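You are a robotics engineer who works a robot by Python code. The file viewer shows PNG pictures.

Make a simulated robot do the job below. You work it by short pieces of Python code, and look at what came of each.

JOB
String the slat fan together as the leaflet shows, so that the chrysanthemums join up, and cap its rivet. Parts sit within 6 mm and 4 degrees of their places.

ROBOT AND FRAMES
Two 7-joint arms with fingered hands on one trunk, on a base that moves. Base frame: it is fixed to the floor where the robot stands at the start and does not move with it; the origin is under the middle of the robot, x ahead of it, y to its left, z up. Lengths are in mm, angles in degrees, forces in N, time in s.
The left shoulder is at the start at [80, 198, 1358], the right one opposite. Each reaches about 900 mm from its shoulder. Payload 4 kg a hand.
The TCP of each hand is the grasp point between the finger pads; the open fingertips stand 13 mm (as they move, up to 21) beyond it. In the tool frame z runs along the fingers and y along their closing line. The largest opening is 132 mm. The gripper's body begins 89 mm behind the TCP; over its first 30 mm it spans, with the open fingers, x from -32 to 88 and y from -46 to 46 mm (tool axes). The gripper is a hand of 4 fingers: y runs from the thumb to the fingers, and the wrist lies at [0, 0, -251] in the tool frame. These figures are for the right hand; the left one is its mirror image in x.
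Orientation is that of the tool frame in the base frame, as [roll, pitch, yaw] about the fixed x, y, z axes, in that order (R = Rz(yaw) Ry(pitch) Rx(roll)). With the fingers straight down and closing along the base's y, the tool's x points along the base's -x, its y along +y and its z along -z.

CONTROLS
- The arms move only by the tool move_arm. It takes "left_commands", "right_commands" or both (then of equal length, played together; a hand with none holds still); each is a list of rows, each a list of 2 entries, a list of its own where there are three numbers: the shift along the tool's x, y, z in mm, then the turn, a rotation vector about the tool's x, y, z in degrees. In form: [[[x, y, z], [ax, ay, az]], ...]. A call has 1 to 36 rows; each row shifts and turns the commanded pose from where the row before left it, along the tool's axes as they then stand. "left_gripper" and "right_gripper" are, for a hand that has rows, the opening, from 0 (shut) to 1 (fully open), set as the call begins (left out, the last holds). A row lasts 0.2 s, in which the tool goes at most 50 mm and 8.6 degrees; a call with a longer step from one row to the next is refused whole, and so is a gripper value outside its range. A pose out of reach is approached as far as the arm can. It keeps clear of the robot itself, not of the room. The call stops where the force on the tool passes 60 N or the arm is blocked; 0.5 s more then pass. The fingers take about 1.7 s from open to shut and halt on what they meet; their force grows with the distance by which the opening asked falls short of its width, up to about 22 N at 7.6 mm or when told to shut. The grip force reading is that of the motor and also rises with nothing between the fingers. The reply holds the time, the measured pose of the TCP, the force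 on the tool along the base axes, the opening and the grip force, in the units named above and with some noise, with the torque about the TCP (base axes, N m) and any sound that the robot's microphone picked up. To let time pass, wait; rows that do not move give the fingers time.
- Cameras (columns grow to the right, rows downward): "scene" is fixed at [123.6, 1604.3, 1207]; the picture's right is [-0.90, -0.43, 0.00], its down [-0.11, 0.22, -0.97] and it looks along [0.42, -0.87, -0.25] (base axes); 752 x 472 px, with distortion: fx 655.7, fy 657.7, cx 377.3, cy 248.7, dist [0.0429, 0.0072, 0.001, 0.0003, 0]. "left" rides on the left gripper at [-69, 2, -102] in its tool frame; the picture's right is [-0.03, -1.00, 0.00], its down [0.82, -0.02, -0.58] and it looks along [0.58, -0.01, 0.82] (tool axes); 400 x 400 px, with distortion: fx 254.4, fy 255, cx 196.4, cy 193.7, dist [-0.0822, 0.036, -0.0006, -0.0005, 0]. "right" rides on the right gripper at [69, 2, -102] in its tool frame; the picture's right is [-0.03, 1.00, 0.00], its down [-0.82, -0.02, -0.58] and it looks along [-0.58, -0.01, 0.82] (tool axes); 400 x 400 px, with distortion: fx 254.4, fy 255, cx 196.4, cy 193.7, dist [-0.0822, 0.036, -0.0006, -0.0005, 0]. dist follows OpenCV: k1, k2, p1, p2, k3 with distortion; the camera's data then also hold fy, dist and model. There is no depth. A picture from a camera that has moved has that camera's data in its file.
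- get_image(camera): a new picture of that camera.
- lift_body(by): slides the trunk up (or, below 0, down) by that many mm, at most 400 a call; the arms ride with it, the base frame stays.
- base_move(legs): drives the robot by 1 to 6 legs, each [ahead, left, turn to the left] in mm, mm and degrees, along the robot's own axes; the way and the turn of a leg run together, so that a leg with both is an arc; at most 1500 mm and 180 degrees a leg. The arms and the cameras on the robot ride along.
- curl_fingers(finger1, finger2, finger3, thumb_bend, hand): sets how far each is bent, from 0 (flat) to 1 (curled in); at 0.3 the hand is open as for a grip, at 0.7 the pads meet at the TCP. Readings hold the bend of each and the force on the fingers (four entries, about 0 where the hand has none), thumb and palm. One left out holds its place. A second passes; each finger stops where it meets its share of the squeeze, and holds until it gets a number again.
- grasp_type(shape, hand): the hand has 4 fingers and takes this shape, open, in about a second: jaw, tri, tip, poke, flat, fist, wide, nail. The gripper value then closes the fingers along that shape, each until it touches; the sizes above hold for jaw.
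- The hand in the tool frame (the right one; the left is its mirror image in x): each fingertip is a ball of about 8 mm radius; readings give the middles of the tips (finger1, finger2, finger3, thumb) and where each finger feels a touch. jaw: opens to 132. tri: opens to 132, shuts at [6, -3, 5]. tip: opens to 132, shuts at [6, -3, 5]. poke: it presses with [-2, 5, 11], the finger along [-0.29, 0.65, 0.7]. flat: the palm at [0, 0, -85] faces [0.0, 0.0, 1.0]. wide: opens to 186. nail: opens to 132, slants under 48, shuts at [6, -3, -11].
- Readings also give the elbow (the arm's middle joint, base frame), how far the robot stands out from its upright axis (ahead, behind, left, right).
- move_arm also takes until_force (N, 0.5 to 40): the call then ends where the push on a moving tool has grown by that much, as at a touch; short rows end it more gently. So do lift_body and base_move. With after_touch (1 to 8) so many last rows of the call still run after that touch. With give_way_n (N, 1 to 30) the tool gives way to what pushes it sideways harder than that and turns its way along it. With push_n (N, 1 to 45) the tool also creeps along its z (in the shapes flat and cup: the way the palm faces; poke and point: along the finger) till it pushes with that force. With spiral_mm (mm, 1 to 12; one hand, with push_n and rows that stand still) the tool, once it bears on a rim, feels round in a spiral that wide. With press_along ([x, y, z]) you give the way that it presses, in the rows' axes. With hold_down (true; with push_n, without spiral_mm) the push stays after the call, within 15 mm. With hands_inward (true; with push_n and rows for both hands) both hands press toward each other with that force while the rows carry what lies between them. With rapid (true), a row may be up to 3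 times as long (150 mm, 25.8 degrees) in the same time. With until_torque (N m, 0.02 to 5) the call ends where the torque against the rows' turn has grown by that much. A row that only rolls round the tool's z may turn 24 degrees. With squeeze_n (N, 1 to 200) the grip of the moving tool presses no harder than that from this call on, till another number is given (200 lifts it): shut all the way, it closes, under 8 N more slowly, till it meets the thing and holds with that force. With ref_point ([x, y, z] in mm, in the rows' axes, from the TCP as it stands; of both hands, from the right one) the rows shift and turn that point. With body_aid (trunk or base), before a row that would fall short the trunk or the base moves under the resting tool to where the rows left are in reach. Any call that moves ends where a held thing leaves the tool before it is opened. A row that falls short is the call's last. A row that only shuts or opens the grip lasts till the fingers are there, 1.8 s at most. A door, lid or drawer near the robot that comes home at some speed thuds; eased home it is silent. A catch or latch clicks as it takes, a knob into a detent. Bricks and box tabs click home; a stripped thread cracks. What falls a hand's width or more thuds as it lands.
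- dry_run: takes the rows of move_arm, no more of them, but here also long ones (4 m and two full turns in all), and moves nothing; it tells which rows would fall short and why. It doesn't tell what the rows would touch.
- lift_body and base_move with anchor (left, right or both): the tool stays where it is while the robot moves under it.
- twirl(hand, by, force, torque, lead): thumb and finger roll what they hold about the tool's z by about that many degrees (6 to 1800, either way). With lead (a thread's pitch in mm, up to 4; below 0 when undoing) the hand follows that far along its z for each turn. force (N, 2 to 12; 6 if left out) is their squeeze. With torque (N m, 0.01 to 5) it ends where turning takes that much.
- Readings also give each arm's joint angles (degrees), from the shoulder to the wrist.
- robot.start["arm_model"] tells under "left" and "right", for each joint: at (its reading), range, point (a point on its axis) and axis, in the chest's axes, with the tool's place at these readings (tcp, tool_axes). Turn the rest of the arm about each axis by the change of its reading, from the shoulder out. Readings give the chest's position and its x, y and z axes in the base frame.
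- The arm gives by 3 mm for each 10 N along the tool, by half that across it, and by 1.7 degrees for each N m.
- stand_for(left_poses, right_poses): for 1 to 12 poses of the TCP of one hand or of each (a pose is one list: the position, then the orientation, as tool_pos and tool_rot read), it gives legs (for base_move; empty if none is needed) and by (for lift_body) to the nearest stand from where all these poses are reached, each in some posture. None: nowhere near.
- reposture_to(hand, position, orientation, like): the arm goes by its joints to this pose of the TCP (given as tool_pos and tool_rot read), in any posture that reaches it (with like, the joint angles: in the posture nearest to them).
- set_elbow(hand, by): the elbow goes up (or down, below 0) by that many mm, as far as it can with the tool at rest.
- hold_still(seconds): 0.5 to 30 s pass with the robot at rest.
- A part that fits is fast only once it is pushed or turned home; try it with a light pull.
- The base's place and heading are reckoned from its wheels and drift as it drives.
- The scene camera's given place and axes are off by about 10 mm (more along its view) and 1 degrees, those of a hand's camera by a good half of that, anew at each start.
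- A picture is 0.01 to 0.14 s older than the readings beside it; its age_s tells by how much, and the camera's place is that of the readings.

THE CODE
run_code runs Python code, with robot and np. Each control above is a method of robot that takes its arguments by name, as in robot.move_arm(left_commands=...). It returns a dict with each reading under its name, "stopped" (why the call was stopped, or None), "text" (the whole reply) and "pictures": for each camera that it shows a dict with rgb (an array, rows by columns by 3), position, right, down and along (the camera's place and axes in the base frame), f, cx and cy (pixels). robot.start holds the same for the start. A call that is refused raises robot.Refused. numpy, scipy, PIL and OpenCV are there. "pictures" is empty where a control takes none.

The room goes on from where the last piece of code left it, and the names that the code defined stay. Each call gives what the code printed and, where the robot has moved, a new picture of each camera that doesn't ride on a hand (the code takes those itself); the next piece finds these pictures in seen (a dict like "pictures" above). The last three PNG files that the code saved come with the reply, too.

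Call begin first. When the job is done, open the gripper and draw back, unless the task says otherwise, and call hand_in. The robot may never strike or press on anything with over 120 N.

Request:
begin()

```text
The code runs in /workdir/runs/start0.
time: 0.0
left_tool_pos: [369.7, 379.4, 970.9]
left_tool_rot: [179.8, 0.0, 179.9]
left_wrist_force: [0.0, -0.4, 0.7]
left_torque: [-0.04, 0.01, -0.01]
left_opening: 132.0
left_gripper_force: 0.0
left_shape: jaw
left_bend: [0.3, 0.3, 0.3, 0.3]
left_finger forces: [0.0, 0.0, 0.1, 0.1, 0.0, 0.0]
left_fingertips: [[-18.0, 74.0, 5.8], [18.0, 73.4, 4.8], [18.4, -73.2, 5.0], [-17.6, -74.4, 5.7]]
left_joint angles: [32.1, -41.0, 91.2, 60.0, 55.6, -142.3, 113.5]
left_elbow: [115.0, 222.6, 1149.2]
right_tool_pos: [351.5, -303.6, 970.5]
right_tool_rot: [180.0, 0.0, 179.9]
right_wrist_force: [-0.4, -0.8, -0.5]
right_torque: [0.03, 0.01, 0.01]
right_opening: 132.0
right_gripper_force: 0.1
right_shape: jaw
right_bend: [0.3, 0.3, 0.3, 0.3]
right_finger forces: [0.0, 0.1, 0.0, 0.0, 0.0, 0.0]
right_fingertips: [[18.0, 74.1, 5.1], [-18.0, 73.8, 5.2], [-18.3, -74.0, 5.7], [17.9, -73.6, 5.4]]
right_joint angles: [21.3, -43.0, 74.6, 86.3, 106.5, 163.2, -4.8]
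right_elbow: [85.3, -196.9, 1113.2]
trunk travel left (down, up): [-768.0, 72.0]
robot x, y, heading: [-2.3, -3.2, 0.0]
stands out: [465.0, 275.0, 463.0, 386.0]
chest position: [1.0, -0.5, 1358.1]
chest axes: [[1.0, 0.0, -0.001], [0.0, 1.0, -0.0002], [0.001, 0.0002, 1.0]]
at 0 s; pictures: scene
```

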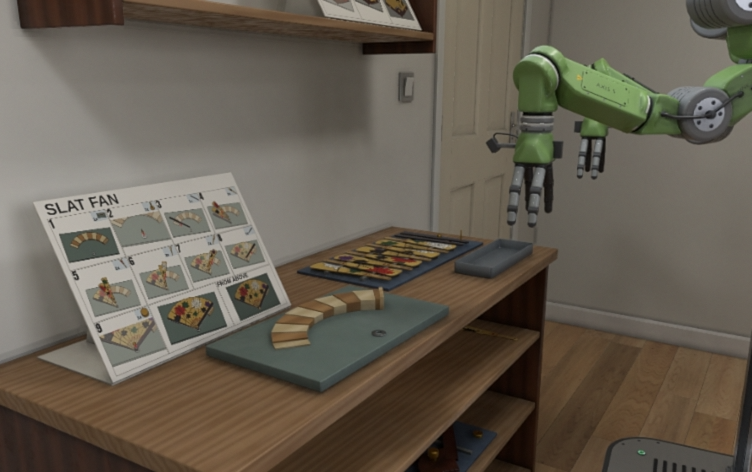

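```python
from PIL import Image
import cv2, json
print(robot.start.keys())
print(robot.start['arm_model'])
def save(img,name,scale=1):
    im=Image.fromarray(np.asarray(img).astype(np.uint8))
    if scale!=1: im=im.resize((int(im.width*scale),int(im.height*scale)),Image.LANCZOS)
    im.save(name)
l=robot.get_image(camera='left'); r=robot.get_image(camera='right'); s=robot.get_image(camera='scene')
print(l.keys()); 
for k,v in l['pictures']['left'].items():
    if k!='rgb': print(k,v)
save(l['pictures']['left']['rgb'],'l.png',2); save(r['pictures']['right']['rgb'],'r.png',2)
save(s['pictures']['scene']['rgb'][160:400,20:320],'s.png',4)
```

```text
dict_keys(['stopped', 'text', 'time', 'left_tool_pos', 'left_tool_rot', 'left_wrist_force', 'left_torque', 'left_opening', 'left_gripper_force', 'left_shape', 'left_bend', 'left_finger forces', 'left_fingertips', 'left_joint angles', 'left_elbow', 'right_tool_pos', 'right_tool_rot', 'right_wrist_force', 'right_torque', 'right_opening', 'right_gripper_force', 'right_shape', 'right_bend', 'right_finger forces', 'right_fingertips', 'right_joint angles', 'right_elbow', 'trunk travel left (down, up)', 'robot x, y, heading', 'stands out', 'chest position', 'chest axes', 'pictures', 'arm_model'])
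{'left': {'at': [32.08, -41.0, 91.17, 60.0, 55.58, -142.29, 113.51], 'range': [[-107.0, 107.0], [-66.0, 124.0], [-26.0, 95.0], [2.0, 147.0], [-164.0, 164.0], [-164.0, 164.0], [-172.0, 172.0]], 'point': [[78.5, 197.3, 100.3], [78.6, 197.3, 0.3], [-14.6, 138.8, -126.6], [114.3, 219.6, -206.4], [202.5, 274.8, -206.4], [367.4, 378.3, -134.7], [367.6, 378.4, -204.7]], 'axis': [[-0.001, -0.0002, 1.0], [0.5311, -0.8473, 0.0004], [0.5311, -0.8473, 0.0004], [0.5311, -0.8473, 0.0004], [-0.795, -0.4984, -0.3457], [-0.3471, -0.7949, 0.4976], [-0.0017, -0.0025, 1.0]], 'slides': [False, False, False, False, False, False, False], 'tcp': [367.9, 378.9, -386.0], 'tool_axes': [[-1.0, 0.001, -0.0017], [0.001, 1.0, 0.0025], [0.0017, 0.0025, -1.0]]}, 'right': {'at': [21.32, -42.98, 74.56, 86.29, 106.46, 163.18, -4.85], 'range': [[-107.0, 107.0], [-66.0, 124.0], [-26.0, 95.0], [2.0, 147.0], [-164.0, 164.0], [-164.0, 164.0], [-172.0, 172.0]], 'point': [[78.5, -197.8, 100.2], [78.6, -197.8, 0.2], [-27.9, -156.1, -122.8], [82.8, -199.2, -246.9], [178.8, -236.7, -233.0], [349.6, -303.4, -135.8], [349.7, -303.4, -205.8]], 'axis': [[0.001, 0.0002, -1.0], [-0.3636, -0.9316, -0.0005], [-0.3636, -0.9316, -0.0005], [-0.3636, -0.9316, -0.0005], [0.823, -0.3214, 0.4684], [0.8633, -0.0732, -0.4993], [0.001, 0.0001, -1.0]], 'slides': [False, False, False, False, False, False, False], 'tcp': [349.9, -303.4, -387.1], 'tool_axes': [[-1.0, 0.0001, -0.001], [0.0001, 1.0, 0.0001], [0.001, 0.0001, -1.0]]}}
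dict_keys(['stopped', 'text', 'taken', 'pictures'])
position [ 439.2  379.8 1072.7]
right [ 0.0258 -0.9997 -0.0032]
down [-0.8156 -0.0228  0.5782]
along [-0.5781 -0.0124 -0.8159]
f 254.4
cx 196.4
cy 193.7
fy 255.0
dist [-0.0822  0.036  -0.0006 -0.0005  0.    ]
model radial
age_s 0.032
at 0 s; pictures: l.png, r.png, s.png
```

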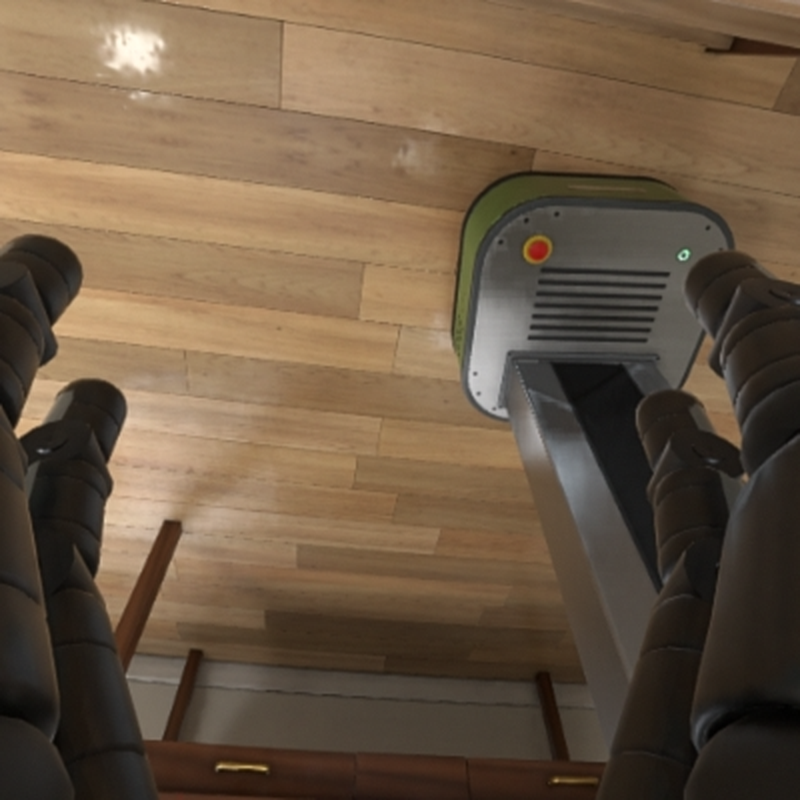

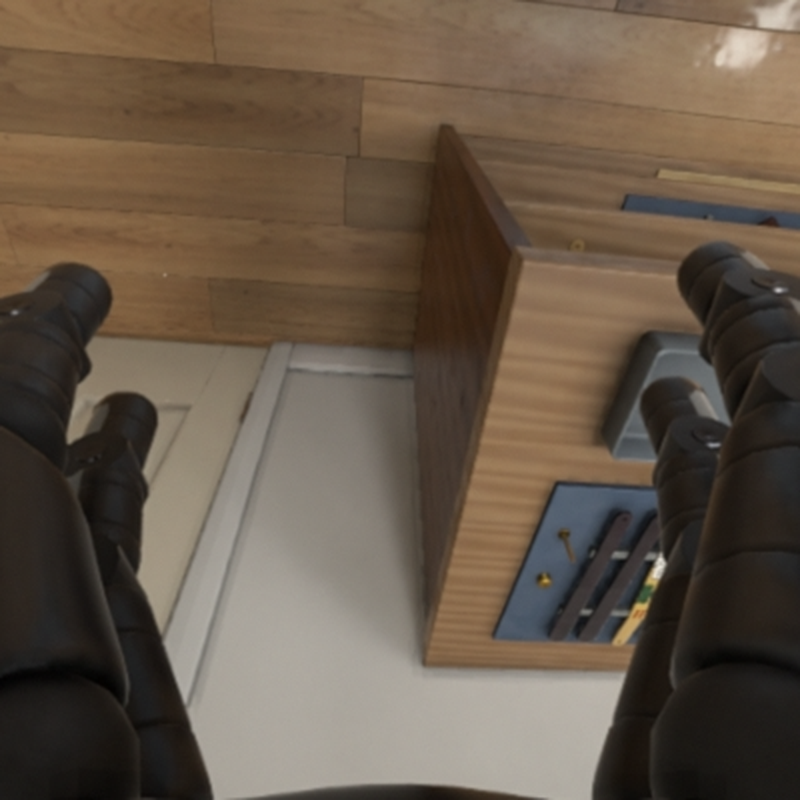

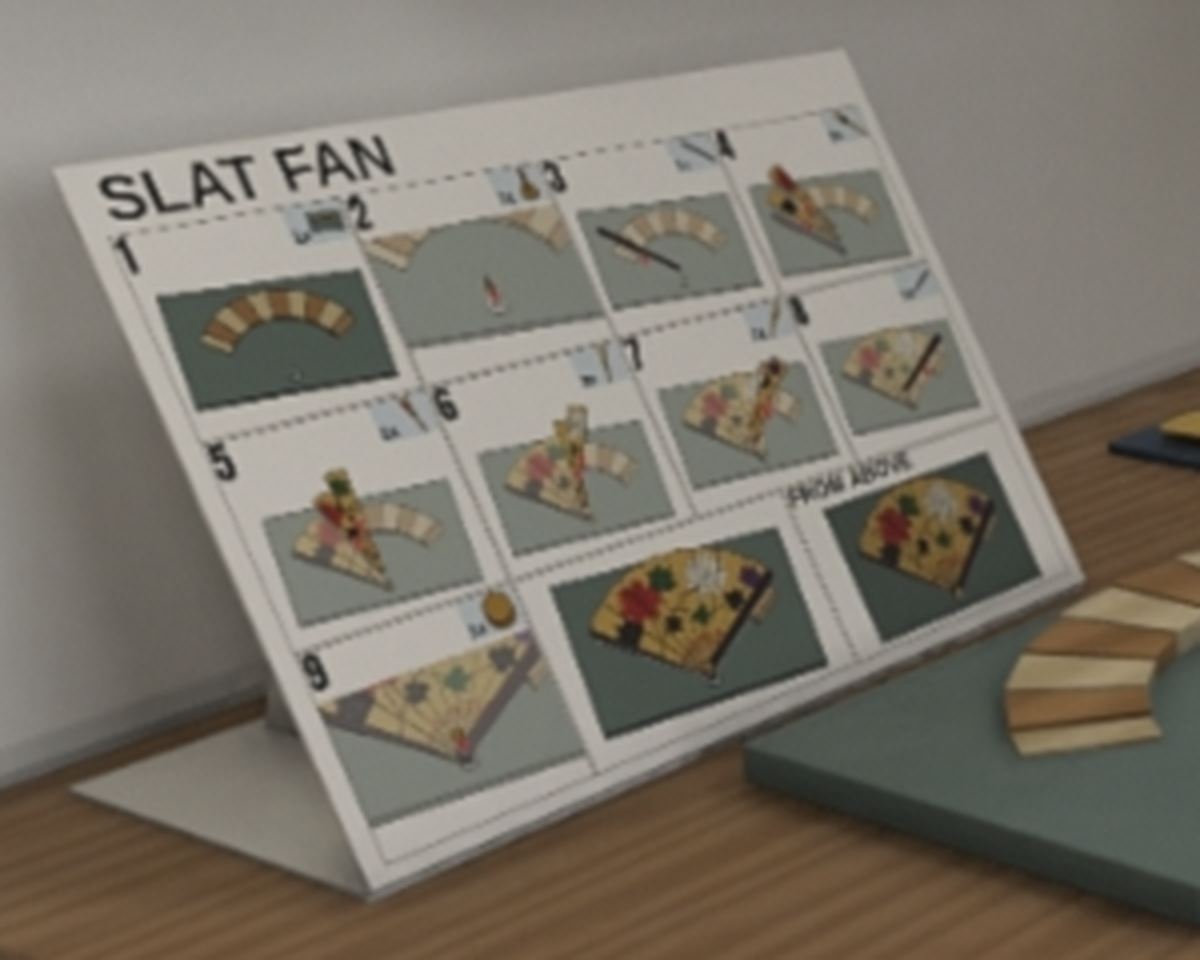

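```python
from scipy.spatial.transform import Rotation as Rot
np.set_printoptions(precision=2,suppress=True,linewidth=160)
def K_of(p): return np.array([[p['f'],0,p['cx']],[0,p.get('fy',p['f']),p['cy']],[0,0,1.]])
def Rc(p): return np.array([p['right'],p['down'],p['along']],float).T
def ray(p,uv):
    uv=np.array(uv,float).reshape(-1,1,2)
    n=cv2.undistortPoints(uv,K_of(p),np.array(p['dist'],float)).reshape(-1,2)
    d=np.c_[n,np.ones(len(n))]@Rc(p).T
    return d/np.linalg.norm(d,axis=1,keepdims=True)
def onz(p,uv,z):
    d=ray(p,uv); o=np.array(p['position'],float)
    t=(z-o[2])/d[:,2]
    out=o+d*t[:,None]
    return out[0] if len(out)==1 else out
def proj(p,X):
    X=np.array(X,float).reshape(-1,3)
    c=(X-np.array(p['position']))@Rc(p)
    uv,_=cv2.projectPoints(c,np.zeros(3),np.zeros(3),K_of(p),np.array(p['dist'],float))
    return uv.reshape(-1,2)
def tri(obs):
    A=np.zeros((3,3));b=np.zeros(3)
    for p,uv in obs:
        d=ray(p,uv)[0];M=np.eye(3)-np.outer(d,d);A+=M;b+=M@np.array(p['position'])
    X=np.linalg.solve(A,b)
    return X,[np.linalg.norm(proj(p,X)[0]-uv) for p,uv in obs]
S0=s['pictures']['scene'];R0=r['pictures']['right']
print(tri([(S0,(556,249)),(R0,(260,124))]))
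print(tri([(S0,(392,226)),(R0,(212,332))]))
save(S0['rgb'][200:400,190:570],'s.png',3.5)
```

```text
(array([ 426.37, -216.14,  744.86]), [np.float64(8.266362751317512), np.float64(16.49298782705452)])
(array([ 975.19, -277.9 ,  748.13]), [np.float64(2.4908075098723654), np.float64(3.3388697564150394)])
at 0 s; pictures: s.png
```

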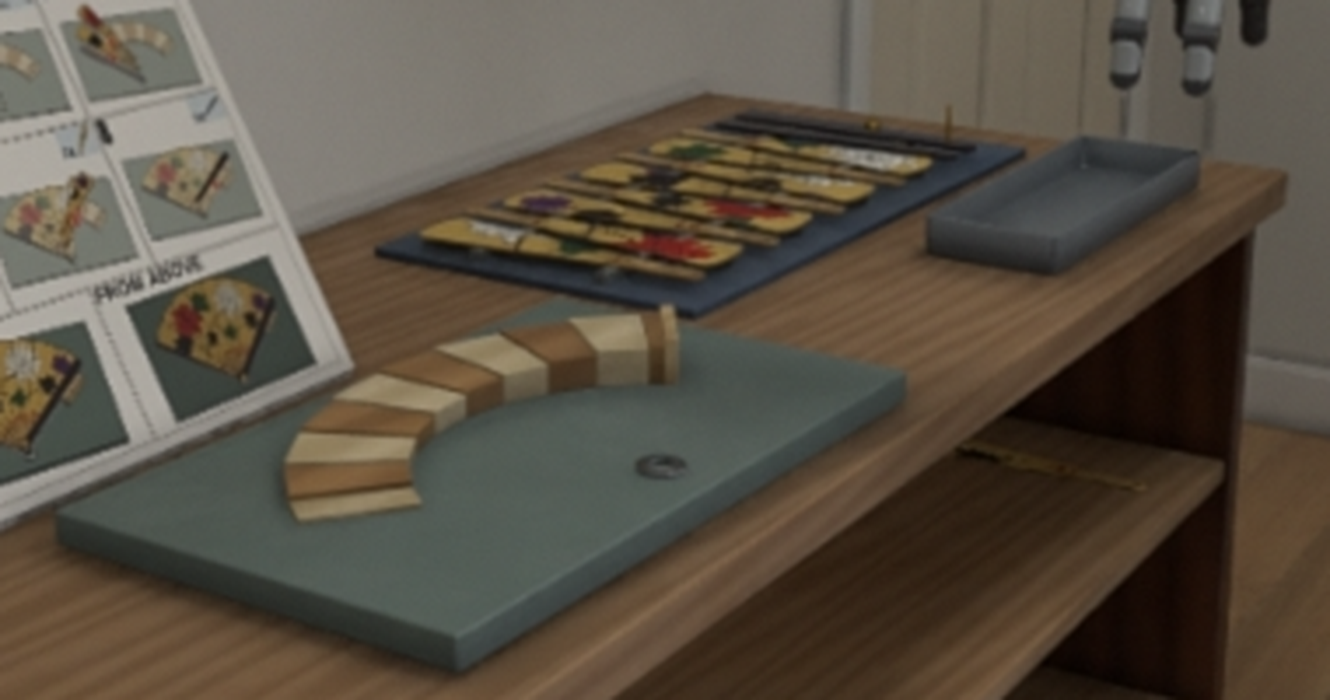

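```python
for n,uv,z in [('tab FR',(556,249),750),('tab BR',(392,226),750),('tab left back',(0,368),750),('tab front',(245,468),750),('jig1',(207,347),765),('jig2',(321,382),765),('jig3',(448,307),765),('jig4',(352,285),765),('socket',(379,333),765),('mat1',(297,271),755),('mat2',(388,288),755),('mat3',(483,243),755),('leaf1',(112,384),750),('leaf2',(291,306),750),('tray1',(455,272),750),('tray2',(492,278),750),('rivet',(461,240),755)]:
    print(n,onz(S0,uv,z))
for n,uv,z in [('tab FR',(260,124),750),('tab BR',(212,332),750),('mat',(278,242),755),('mat',(247,319),755),('riv',(281,268),755),('cap',(272,290),755)]:
    print(n,onz(R0,uv,z))
```

```text
tab FR [ 449.13 -225.9   750.  ]
tab BR [ 989.02 -300.73  750.  ]
tab left back [1116.79  964.9   750.  ]
tab front [ 579.18 1030.99  750.  ]
jig1 [844.5  782.43 765.  ]
jig2 [599.05 815.23 765.  ]
jig3 [541.16 409.09 765.  ]
jig4 [785.18 363.06 765.  ]
socket [605.82 597.25 765.  ]
mat1 [975.71 292.46 755.  ]
mat2 [716.32 319.53 755.  ]
mat3 [ 648.   -185.34  755.  ]
leaf1 [905.53 932.35 750.  ]
leaf2 [854.68 505.8  750.  ]
tray1 [627.98 115.53 750.  ]
tray2 [531.36 125.3  750.  ]
rivet [ 716.98 -192.96  755.  ]
tab FR [ 400.84 -221.1   750.  ]
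tab BR [ 952.63 -278.42  750.  ]
mat [ 616.23 -164.35  755.  ]
mat [ 880.59 -194.71  755.  ]
riv [ 689.45 -146.06  755.  ]
cap [ 762.57 -152.48  755.  ]
at 0 s; pictures: none, as the robot has not moved
```

```python
ST={'r':robot.start}
def upd(r):
    if 'right_tool_pos' in r: ST['r']=r
    return r
def pose(h,r=None):
    r=r or ST['r']
    return np.array(r[h+'_tool_pos'],float), Rot.from_euler('xyz',r[h+'_tool_rot'],degrees=True)
def Rdown(yaw=0,pitch=0,roll=0):
    # yaw about base z; pitch>0: fingers tilt backward (toward -x of yawed frame)
    return Rot.from_euler('z',yaw,degrees=True)*Rot.from_euler('y',pitch,degrees=True)*Rot.from_euler('x',roll,degrees=True)*Rot.from_euler('xyz',[180,0,180],degrees=True)
def mkrows(p0,R0,p1,R1,step=40,astep=7,nmin=1):
    d=np.array(p1,float)-p0; rv=(R0.inv()*R1).as_rotvec()
    n=max(nmin,int(np.ceil(max(np.linalg.norm(d)/step,np.degrees(np.linalg.norm(rv))/astep))))
    rows=[];R=R0
    for i in range(n):
        rows.append([R.inv().apply(d/n).tolist(),np.degrees(rv/n).tolist()])
        R=R*Rot.from_rotvec(rv/n)
    return rows
def brief(h,r=None):
    r=r or ST['r']
    print(h,'pos',np.array(r[h+'_tool_pos']),'rot',np.array(r[h+'_tool_rot']),'F',np.array(r[h+'_wrist_force']),'open',r[h+'_opening'],'gf',r[h+'_gripper_force'],'stop',r['stopped'],'t',r['time'])
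def mv(h,rows,grip=None,**kw):
    a={h+'_commands':rows}
    if grip is not None: a[h+'_gripper']=grip
    r=upd(robot.move_arm(**a,**kw)); return r
def goto(h,p=None,R=None,step=40,astep=7,grip=None,quiet=False,**kw):
    p0,R0=pose(h)
    p=p0 if p is None else np.array(p,float); R=R0 if R is None else R
    rows=mkrows(p0,R0,p,R,step,astep)
    for i in range(0,len(rows),36):
        r=mv(h,rows[i:i+36],grip,**kw)
        if r['stopped']: break
    if not quiet or r['stopped']: brief(h)
    return r
def dry(h,p,R):
    p0,R0=pose(h)
    rows=mkrows(p0,R0,p,R,60,10)
    return robot.dry_run(**{h+'_commands':rows})['text']
def cam(c):
    return robot.get_image(camera=c)['pictures'][c]
def show(p,name,scale=2,flip=True,crop=None):
    im=p['rgb']
    if crop: im=im[crop[1]:crop[3],crop[0]:crop[2]]
    if flip: im=im[::-1,::-1]
    save(im,name,scale)
print(dry('right',[560,-120,1000],Rdown(-7,10)))
```

```text
every row is in reach
right fingertips at the last pose, as now bent (base frame): [[549.0, -44.0, 998.0], [585.0, -48.0, 992.0], [567.0, -195.0, 992.0], [532.0, -191.0, 998.0]]
at 0 s; pictures: scene
```

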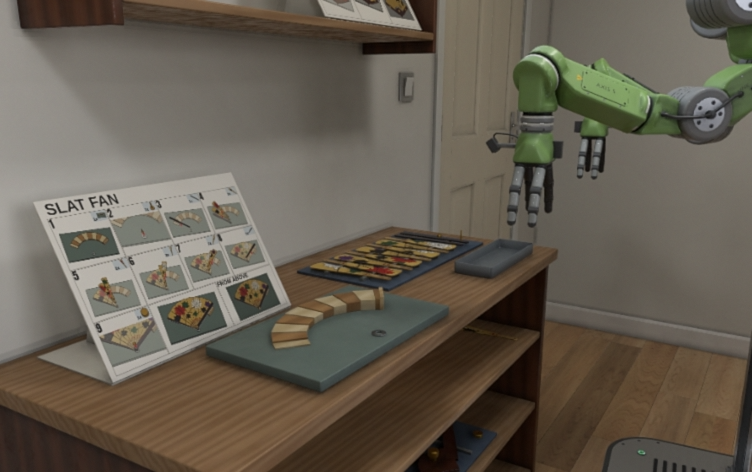

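```python
goto('right',[560,-60,970],Rdown(-7,0))
A1=cam('right'); show(A1,'r.png',2.5)
```

```text
right pos [561.1 -62.  969.5] rot [-179.9   -0.2  173. ] F [-0.6  0.5 -0.5] open 132.0 gf 0.1 stop None t 3.0
at 3 s; pictures: scene, r.png
```

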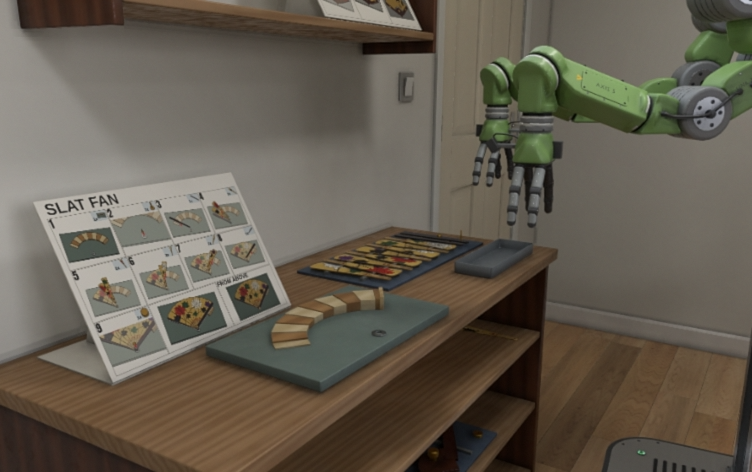

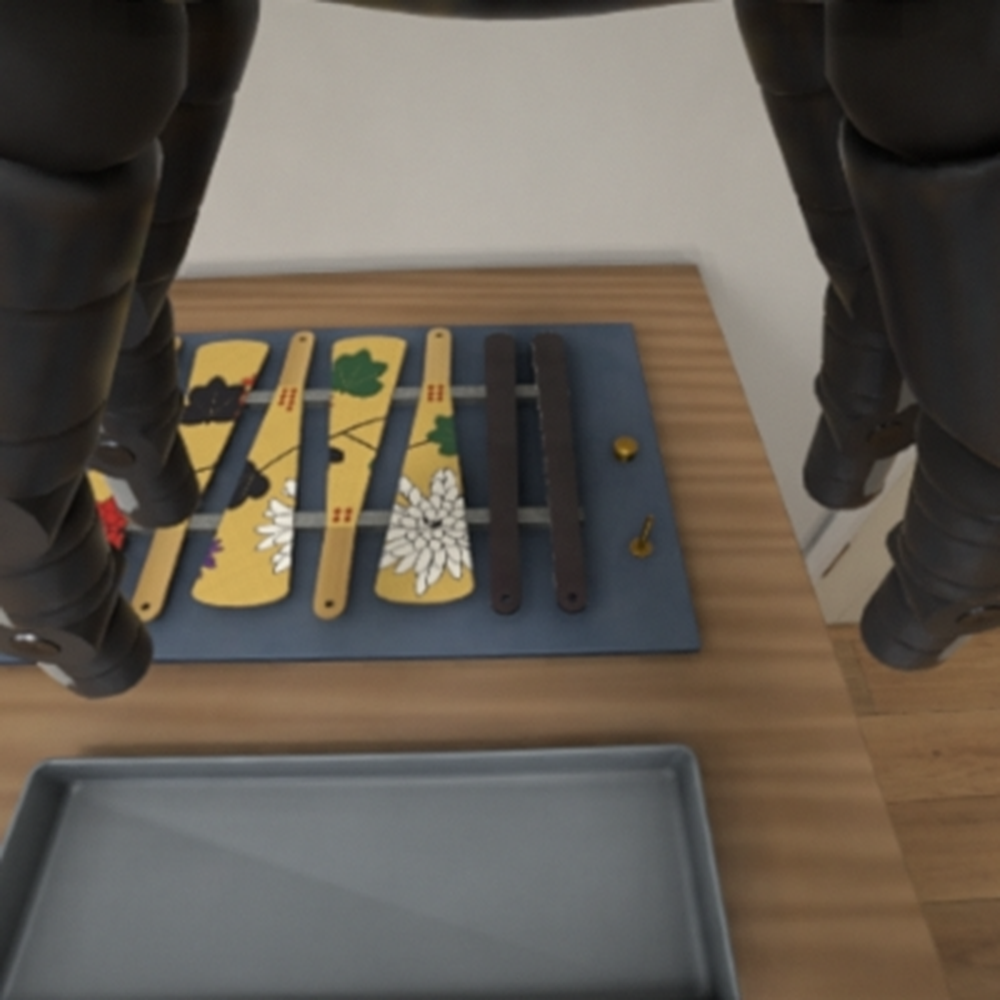

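```python
L0=l['pictures']['left']
for z in (100,200,300):
    print(z,onz(L0,[(290,87),(290,100),(228,160),(365,130)],z))
print(onz(S0,(610,445),200),onz(S0,(610,445),300))
# table edge, mat edge with A1
def uf(x,y,s=2.5): return (399.5-x/s+0.0, 399.5-y/s+0.0)
print(tri([(A1,uf(697,264)),(R0,(212,332))]))
print(tri([(A1,uf(700,650)),(R0,(278,242))]))
print(tri([(A1,uf(633,323)),(R0,(247,319))]))
print(onz(R0,[(260,124),(338,131)],750))
goto('right',[580,110,970],Rdown(-7,0))
A2=cam('right'); show(A2,'r.png',2.5)
```

```text
100 [[ 238.81   33.33  100.  ]
 [ 192.07   22.84  100.  ]
 [ -69.35  233.93  100.  ]
 [  87.59 -316.73  100.  ]]
200 [[ 259.41   68.95  200.  ]
 [ 217.47   59.54  200.  ]
 [ -17.07  248.93  200.  ]
 [ 123.74 -245.12  200.  ]]
300 [[ 280.01  104.57  300.  ]
 [ 242.88   96.23  300.  ]
 [  35.22  263.92  300.  ]
 [ 159.89 -173.51  300.  ]]
[ 261.13 -208.44  200.  ] [247.47 -28.42 300.  ]
(array([ 934.76, -279.82,  761.  ]), [np.float64(1.1814233785054011), np.float64(0.9690907544238729)])
(array([ 603.69, -169.85,  767.4 ]), [np.float64(0.30470288035200405), np.float64(0.22334485492089487)])
(array([ 854.05, -200.39,  771.15]), [np.float64(1.1178989429836415), np.float64(0.8870349925421394)])
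[[ 400.84 -221.1   750.  ]
 [ 411.88 -113.01  750.  ]]
right pos [576.5 111.6 970. ] rot [180.   -0.1 173. ] F [ 0.9 -0.1 -0.1] open 132.0 gf 0.1 stop None t 4.6
at 5 s; pictures: scene, r.png
```

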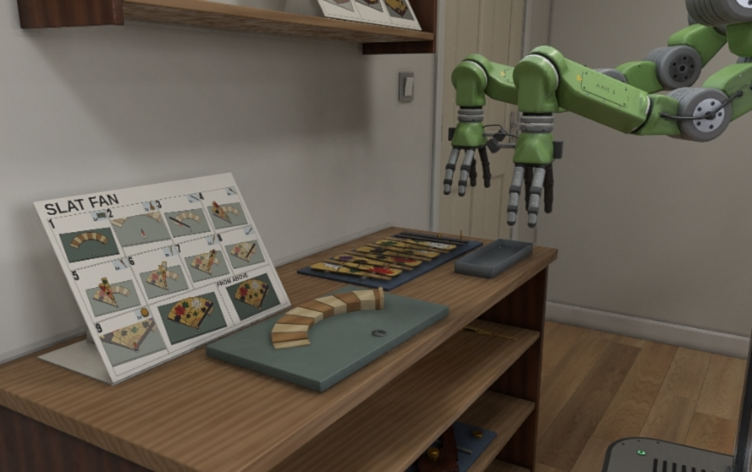

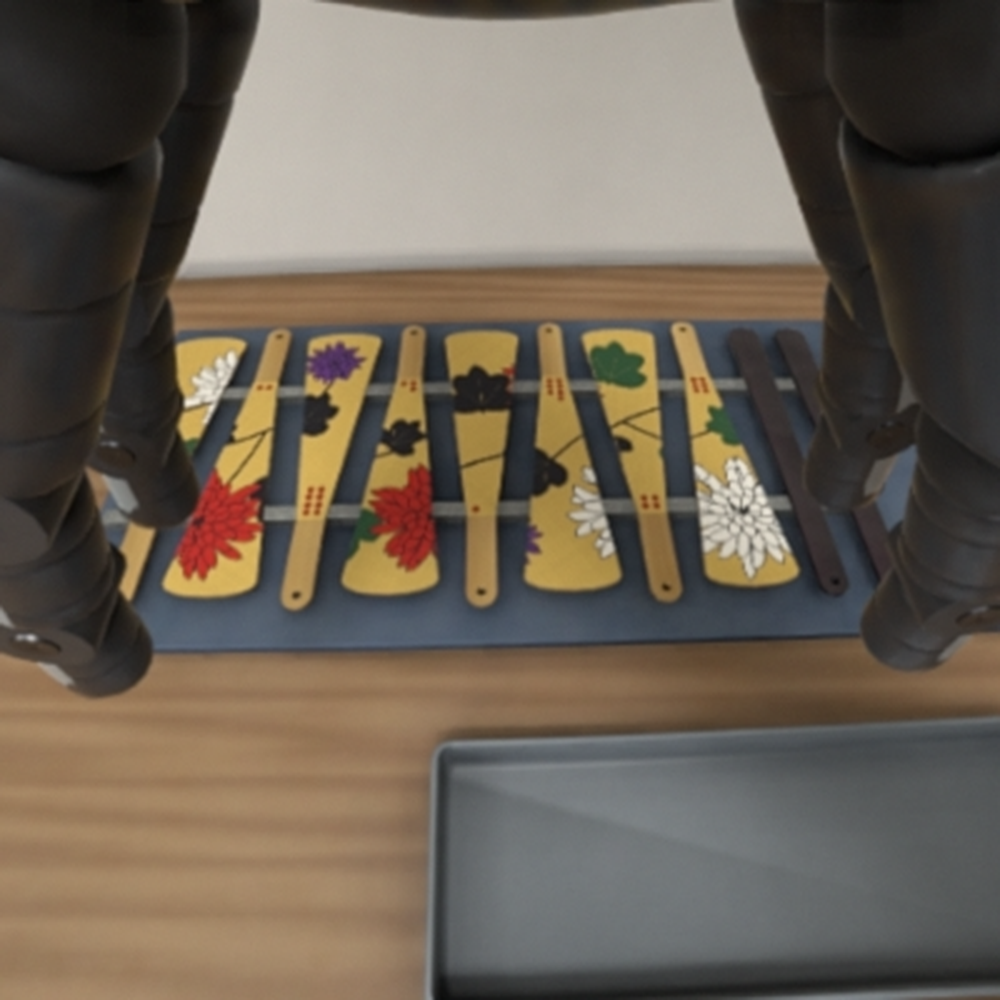

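```python
goto('right',[480,-80,1000],Rdown(0,0))
r=upd(robot.base_move(legs=[[0,0,-7],[50,780,0]]))
print(r['text'])
A3=cam('right'); show(A3,'r.png',2.5)
```

```text
right pos [480.1 -80.6 997.9] rot [-179.9    0.5 -179.9] F [-0.1 -0.6  0.9] open 132.0 gf 0.1 stop None t 6.8
time: 12.2
left_tool_pos: [559.0, 1086.3, 970.7]
left_tool_rot: [179.8, -0.2, 172.3]
left_wrist_force: [-1.0, -0.5, 0.2]
left_torque: [-0.01, 0.0, 0.02]
left_opening: 132.0
left_gripper_force: 0.0
left_shape: jaw
left_bend: [0.3, 0.3, 0.3, 0.3]
left_finger forces: [0.0, 0.0, 0.1, 0.0, 0.0, 0.0]
left_fingertips: [[-18.0, 74.0, 5.8], [18.0, 73.4, 4.8], [18.4, -73.2, 5.0], [-17.6, -74.4, 5.7]]
left_joint angles: [32.1, -36.1, 79.2, 67.5, 56.2, -143.1, 114.1]
left_elbow: [286.6, 962.1, 1150.1]
right_tool_pos: [607.6, 615.1, 998.1]
right_tool_rot: [-180.0, 0.3, 172.6]
right_wrist_force: [0.1, -0.1, -0.5]
right_torque: [-0.01, 0.01, -0.01]
right_opening: 132.0
right_gripper_force: 0.0
right_shape: jaw
right_bend: [0.3, 0.3, 0.3, 0.3]
right_finger forces: [0.1, 0.0, 0.0, 0.1, 0.0, 0.1]
right_fingertips: [[18.0, 74.1, 5.1], [-18.0, 73.8, 5.2], [-18.3, -74.0, 5.7], [17.9, -73.6, 5.4]]
right_joint angles: [-16.3, -12.5, 67.5, 60.3, 115.0, 153.6, 41.2]
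right_elbow: [320.2, 572.6, 1155.2]
trunk travel left (down, up): [-793.0, 47.0]
robot x, y, heading: [142.5, 758.2, -7.6]
stands out: [539.0, 275.0, 462.0, 283.0]
chest position: [144.7, 758.0, 1383.3]
chest axes: [[0.9914, -0.131, -0.0012], [0.131, 0.9914, 0.0007], [0.0011, -0.0009, 1.0]]
at 12 s; pictures: scene, r.png
```

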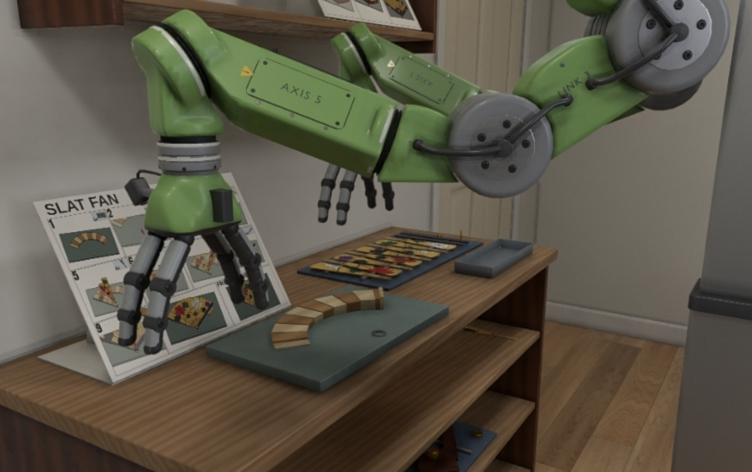

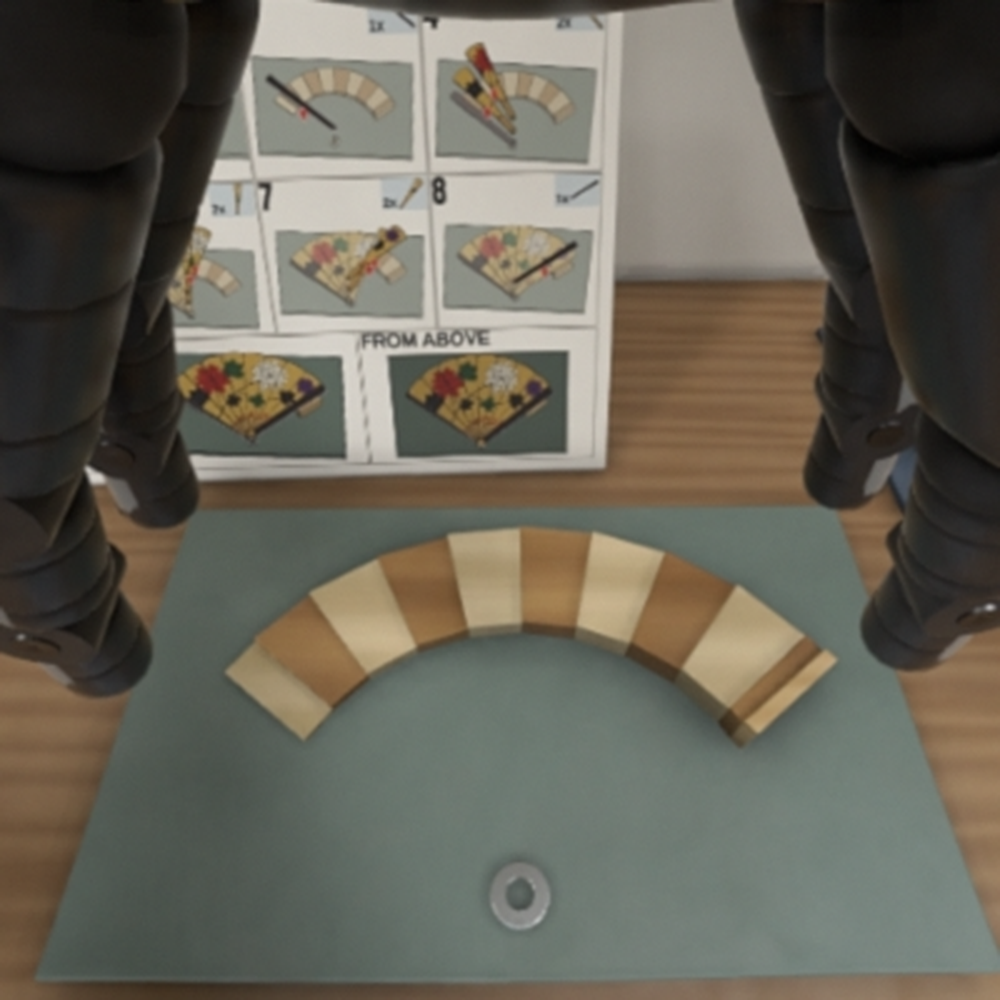

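```python
print(onz(A3,[uf(606,467),uf(190,481)],762))
print(onz(A3,[uf(520,895),uf(838,508),uf(195,508),uf(37,977)],778))
goto('right',[650,740,1000],Rdown(-7,-15))
A4=cam('right'); show(A4,'r.png',2.5)
```

```text
[[806.24 512.94 762.  ]
 [839.54 800.64 762.  ]]
[[559.32 615.08 778.  ]
 [737.82 378.21 778.  ]
 [801.87 785.89 778.  ]
 [558.8  823.2  778.  ]]
right pos [649.  742.8 999.7] rot [-179.8   14.9  173. ] F [-0.2  0.  -0.1] open 132.0 gf 0.1 stop None t 13.5
at 14 s; pictures: scene, r.png
```

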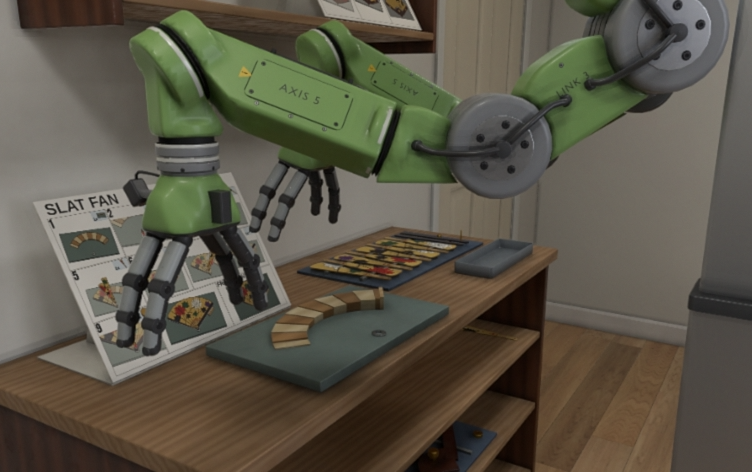

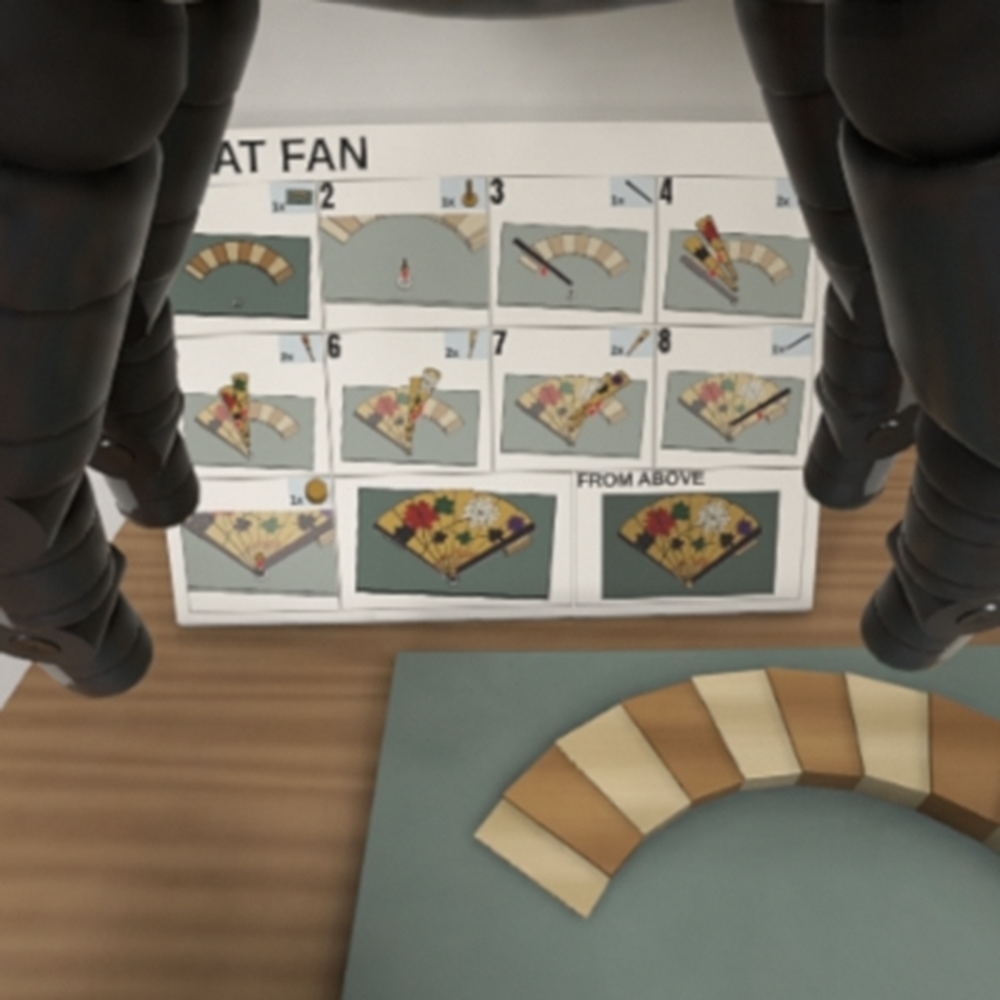

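```python
for a,b in [((606,467),(812,609)),((362,340),(578,480)),((438,190),(664,341)),((264,194),(500,343))]:
    print(tri([(A3,uf(*a)),(A4,uf(*b))]))
print(onz(A4,[uf(178,624),uf(812,609)],762))
print(tri([(A3,uf(195,508)),(A4,uf(397,653))]), tri([(A3,uf(226,673)),(A4,uf(474,833))]),tri([(A3,uf(305,741)),(A4,uf(586,918))]),tri([(A3,uf(521,527)),(A4,uf(767,668))]))
```

```text
(array([807.55, 512.53, 761.04]), [np.float64(0.24664423526422577), np.float64(0.2824974077692134)])
(array([870.17, 665.63, 840.45]), [np.float64(0.011385583430531789), np.float64(0.025868933849230634)])
(array([905.92, 607.65, 914.44]), [np.float64(0.205244573018578), np.float64(0.15599544509928734)])
(array([914.82, 708.37, 916.53]), [np.float64(0.7343221347113424), np.float64(0.623356316672081)])
[[858.01 933.71 762.  ]
 [807.35 513.05 762.  ]]
(array([804.87, 787.93, 773.72]), [np.float64(0.22870880450708514), np.float64(0.22434489086026438)]) (array([686.33, 753.98, 780.35]), [np.float64(1.2775730160537069), np.float64(1.5828399029232583)]) (array([643.73, 710.79, 779.57]), [np.float64(1.128774498609204), np.float64(1.4707087150790734)]) (array([746.66, 583.4 , 791.76]), [np.float64(0.5464291017119839), np.float64(0.6195962434494384)])
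at 14 s; pictures: none, as the robot has not moved
```

```python
TY=-7.0
RT=Rot.from_euler('z',TY,degrees=True)
def T(u,v,z): return RT.apply([u,v,z])
def iT(p): return RT.inv().apply(p)
CAMP=np.array([69,2,-102.]);CAMA=np.array([-0.578,-0.012,0.816])
def campose(X,d,R): return np.array(X)-R.apply(CAMP+CAMA*d)
print(iT([807.5,512.5,761]),iT([858,933.7,762]))
R=Rdown(-7,-24)
P=[]
for i,(v,z) in enumerate([(740,850),(740,930),(900,930)]):
    X=T(739+(z-761)*0.56,v,z)
    p=campose(X,205,R); print(p,dry('right',p,R))
```

```text
[739.02 607.09 761.  ] [ 737.82 1031.3   762.  ]
[801.97 647.55 889.51] every row is in reach
right fingertips at the last pose, as now bent (base frame): [[799.0, 722.0, 878.0], [831.0, 718.0, 893.0], [814.0, 571.0, 892.0], [781.0, 575.0, 878.0]]
[846.44 642.09 969.51] every row is in reach
right fingertips at the last pose, as now bent (base frame): [[843.0, 716.0, 958.0], [876.0, 712.0, 973.0], [858.0, 565.0, 973.0], [825.0, 569.0, 958.0]]
[865.94 800.9  969.51] right hand would fall short: row 4 (row 4: the arm is stretched; short by 4.0 mm and 0.0 degrees; the last pose is in reach with the trunk moved by -50.0 mm; with body_aid the robot looks for a place from which the rows are in reach)
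right fingertips at the last pose, as now bent (base frame): [[862.0, 875.0, 959.0], [895.0, 871.0, 973.0], [877.0, 724.0, 973.0], [845.0, 728.0, 958.0]]
at 14 s; pictures: scene
```

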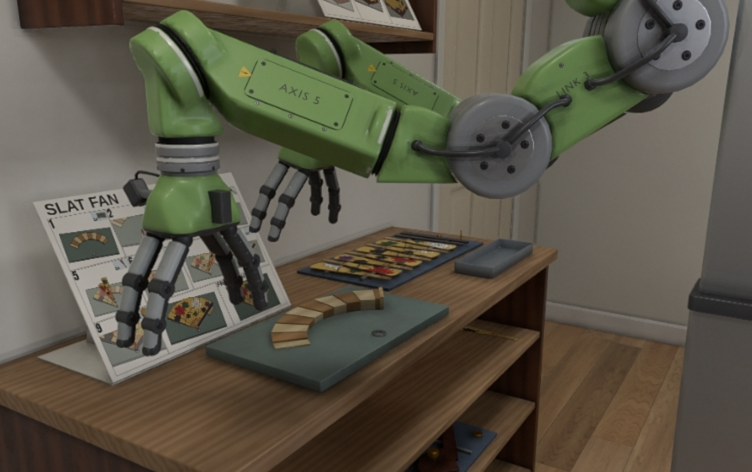

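```python
def onplane(p,uv,X0,n):
    d=ray(p,uv)[0];o=np.array(p['position']);return o+d*np.dot(np.array(X0)-o,n)/np.dot(d,n)
a=onplane(S0,(363,55),T(985,0,0),T(1,0,0));print(iT(a))
b=onplane(S0,(436,54),a,T(0,1,0));print(iT(b))
a=onplane(S0,(22,28),T(985,0,0),T(1,0,0));print(iT(a))
b=onplane(S0,(124,25),a,T(0,1,0));print(iT(b))
R=Rdown(-7,-24)
X=T(739+(835-761)*0.56,730,835)
goto('right',campose(X,200,R),R)
B1=cam('right'); show(B1,'r.png',3)
```

```text
[ 985.     35.7  1275.31]
[ 757.7    35.7  1273.16]
[ 985.    987.81 1283.07]
[ 740.87  987.81 1279.48]
right pos [799.7 636.8 872.5] rot [179.9  23.8 173. ] F [-0.5  0.7 -0.2] open 132.0 gf 0.0 stop None t 15.2
at 15 s; pictures: scene, r.png
```

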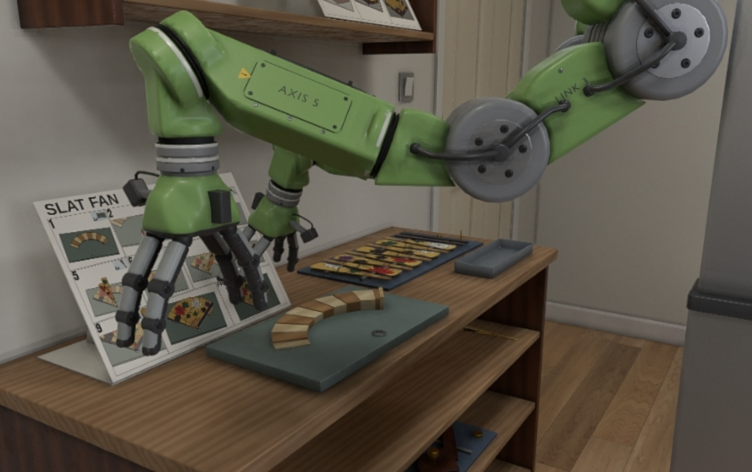

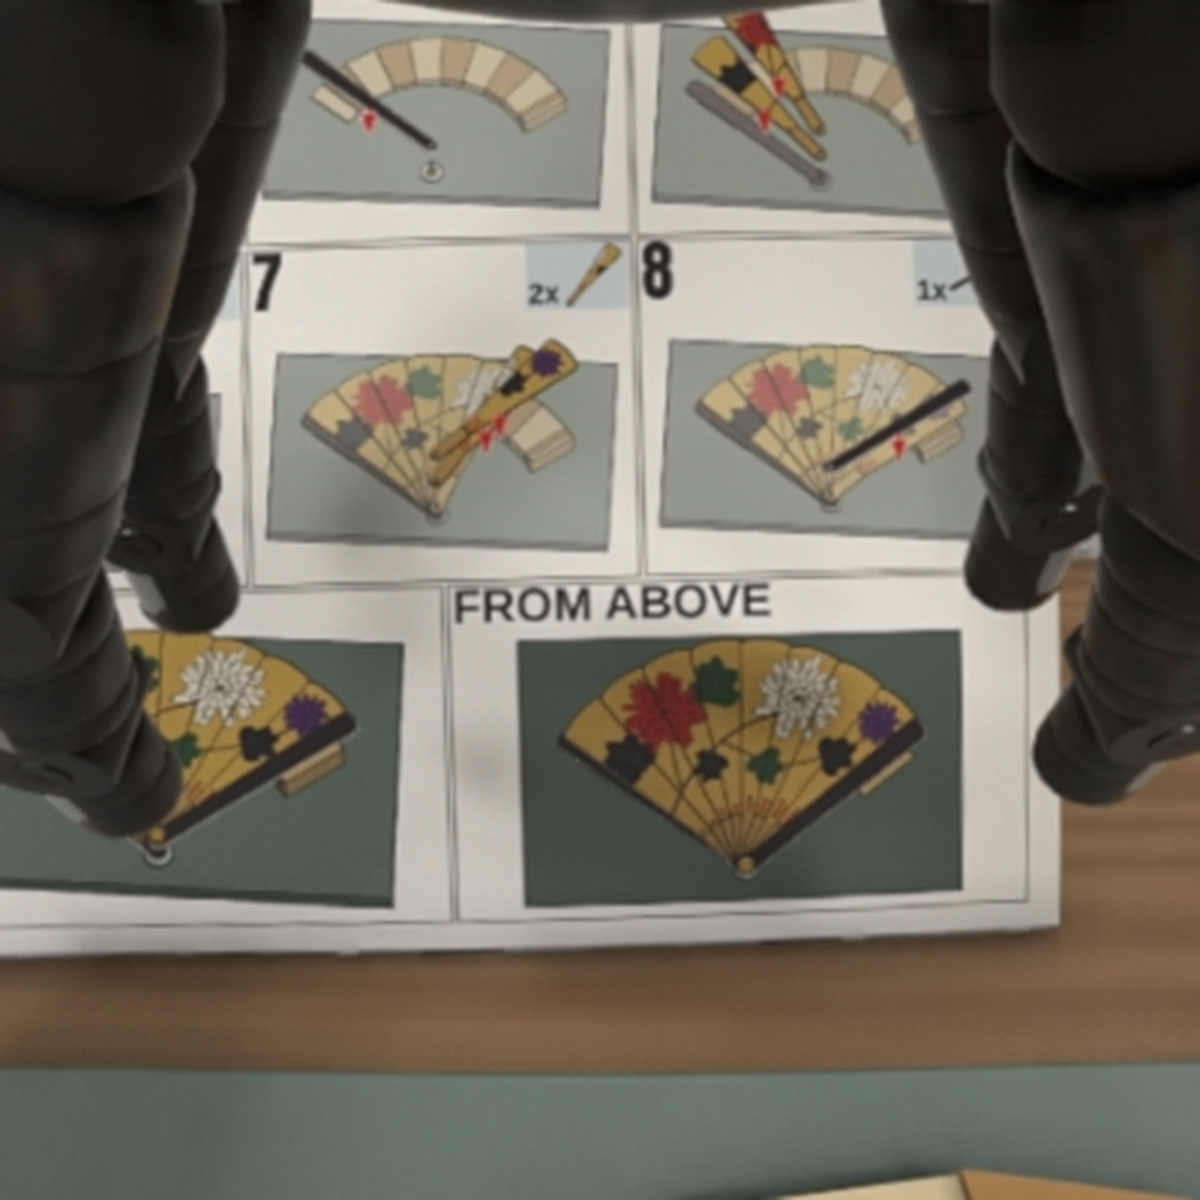

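```python
show(B1,'a.png',6,crop=(80,95,240,200))
X=T(739+(850-761)*0.56,900,850)
goto('right',campose(X,200,R),R)
B2=cam('right'); show(B2,'r.png',3)
X=T(739+(900-761)*0.56,860,900)
goto('right',campose(X,200,R),R)
B3=cam('right'); show(B3,'r2.png',3)
```

```text
right pos [824.  805.7 886.5] rot [-180.    24.1  172.9] F [ 0.2 -0.4  0.1] open 132.0 gf 0.1 stop None t 16.8
right pos [849.1 764.5 937.2] rot [179.7  24.3 172.9] F [-0.9 -0.7 -0.2] open 132.0 gf 0.1 stop None t 17.7
at 18 s; pictures: scene, a.png, r.png, r2.png
```

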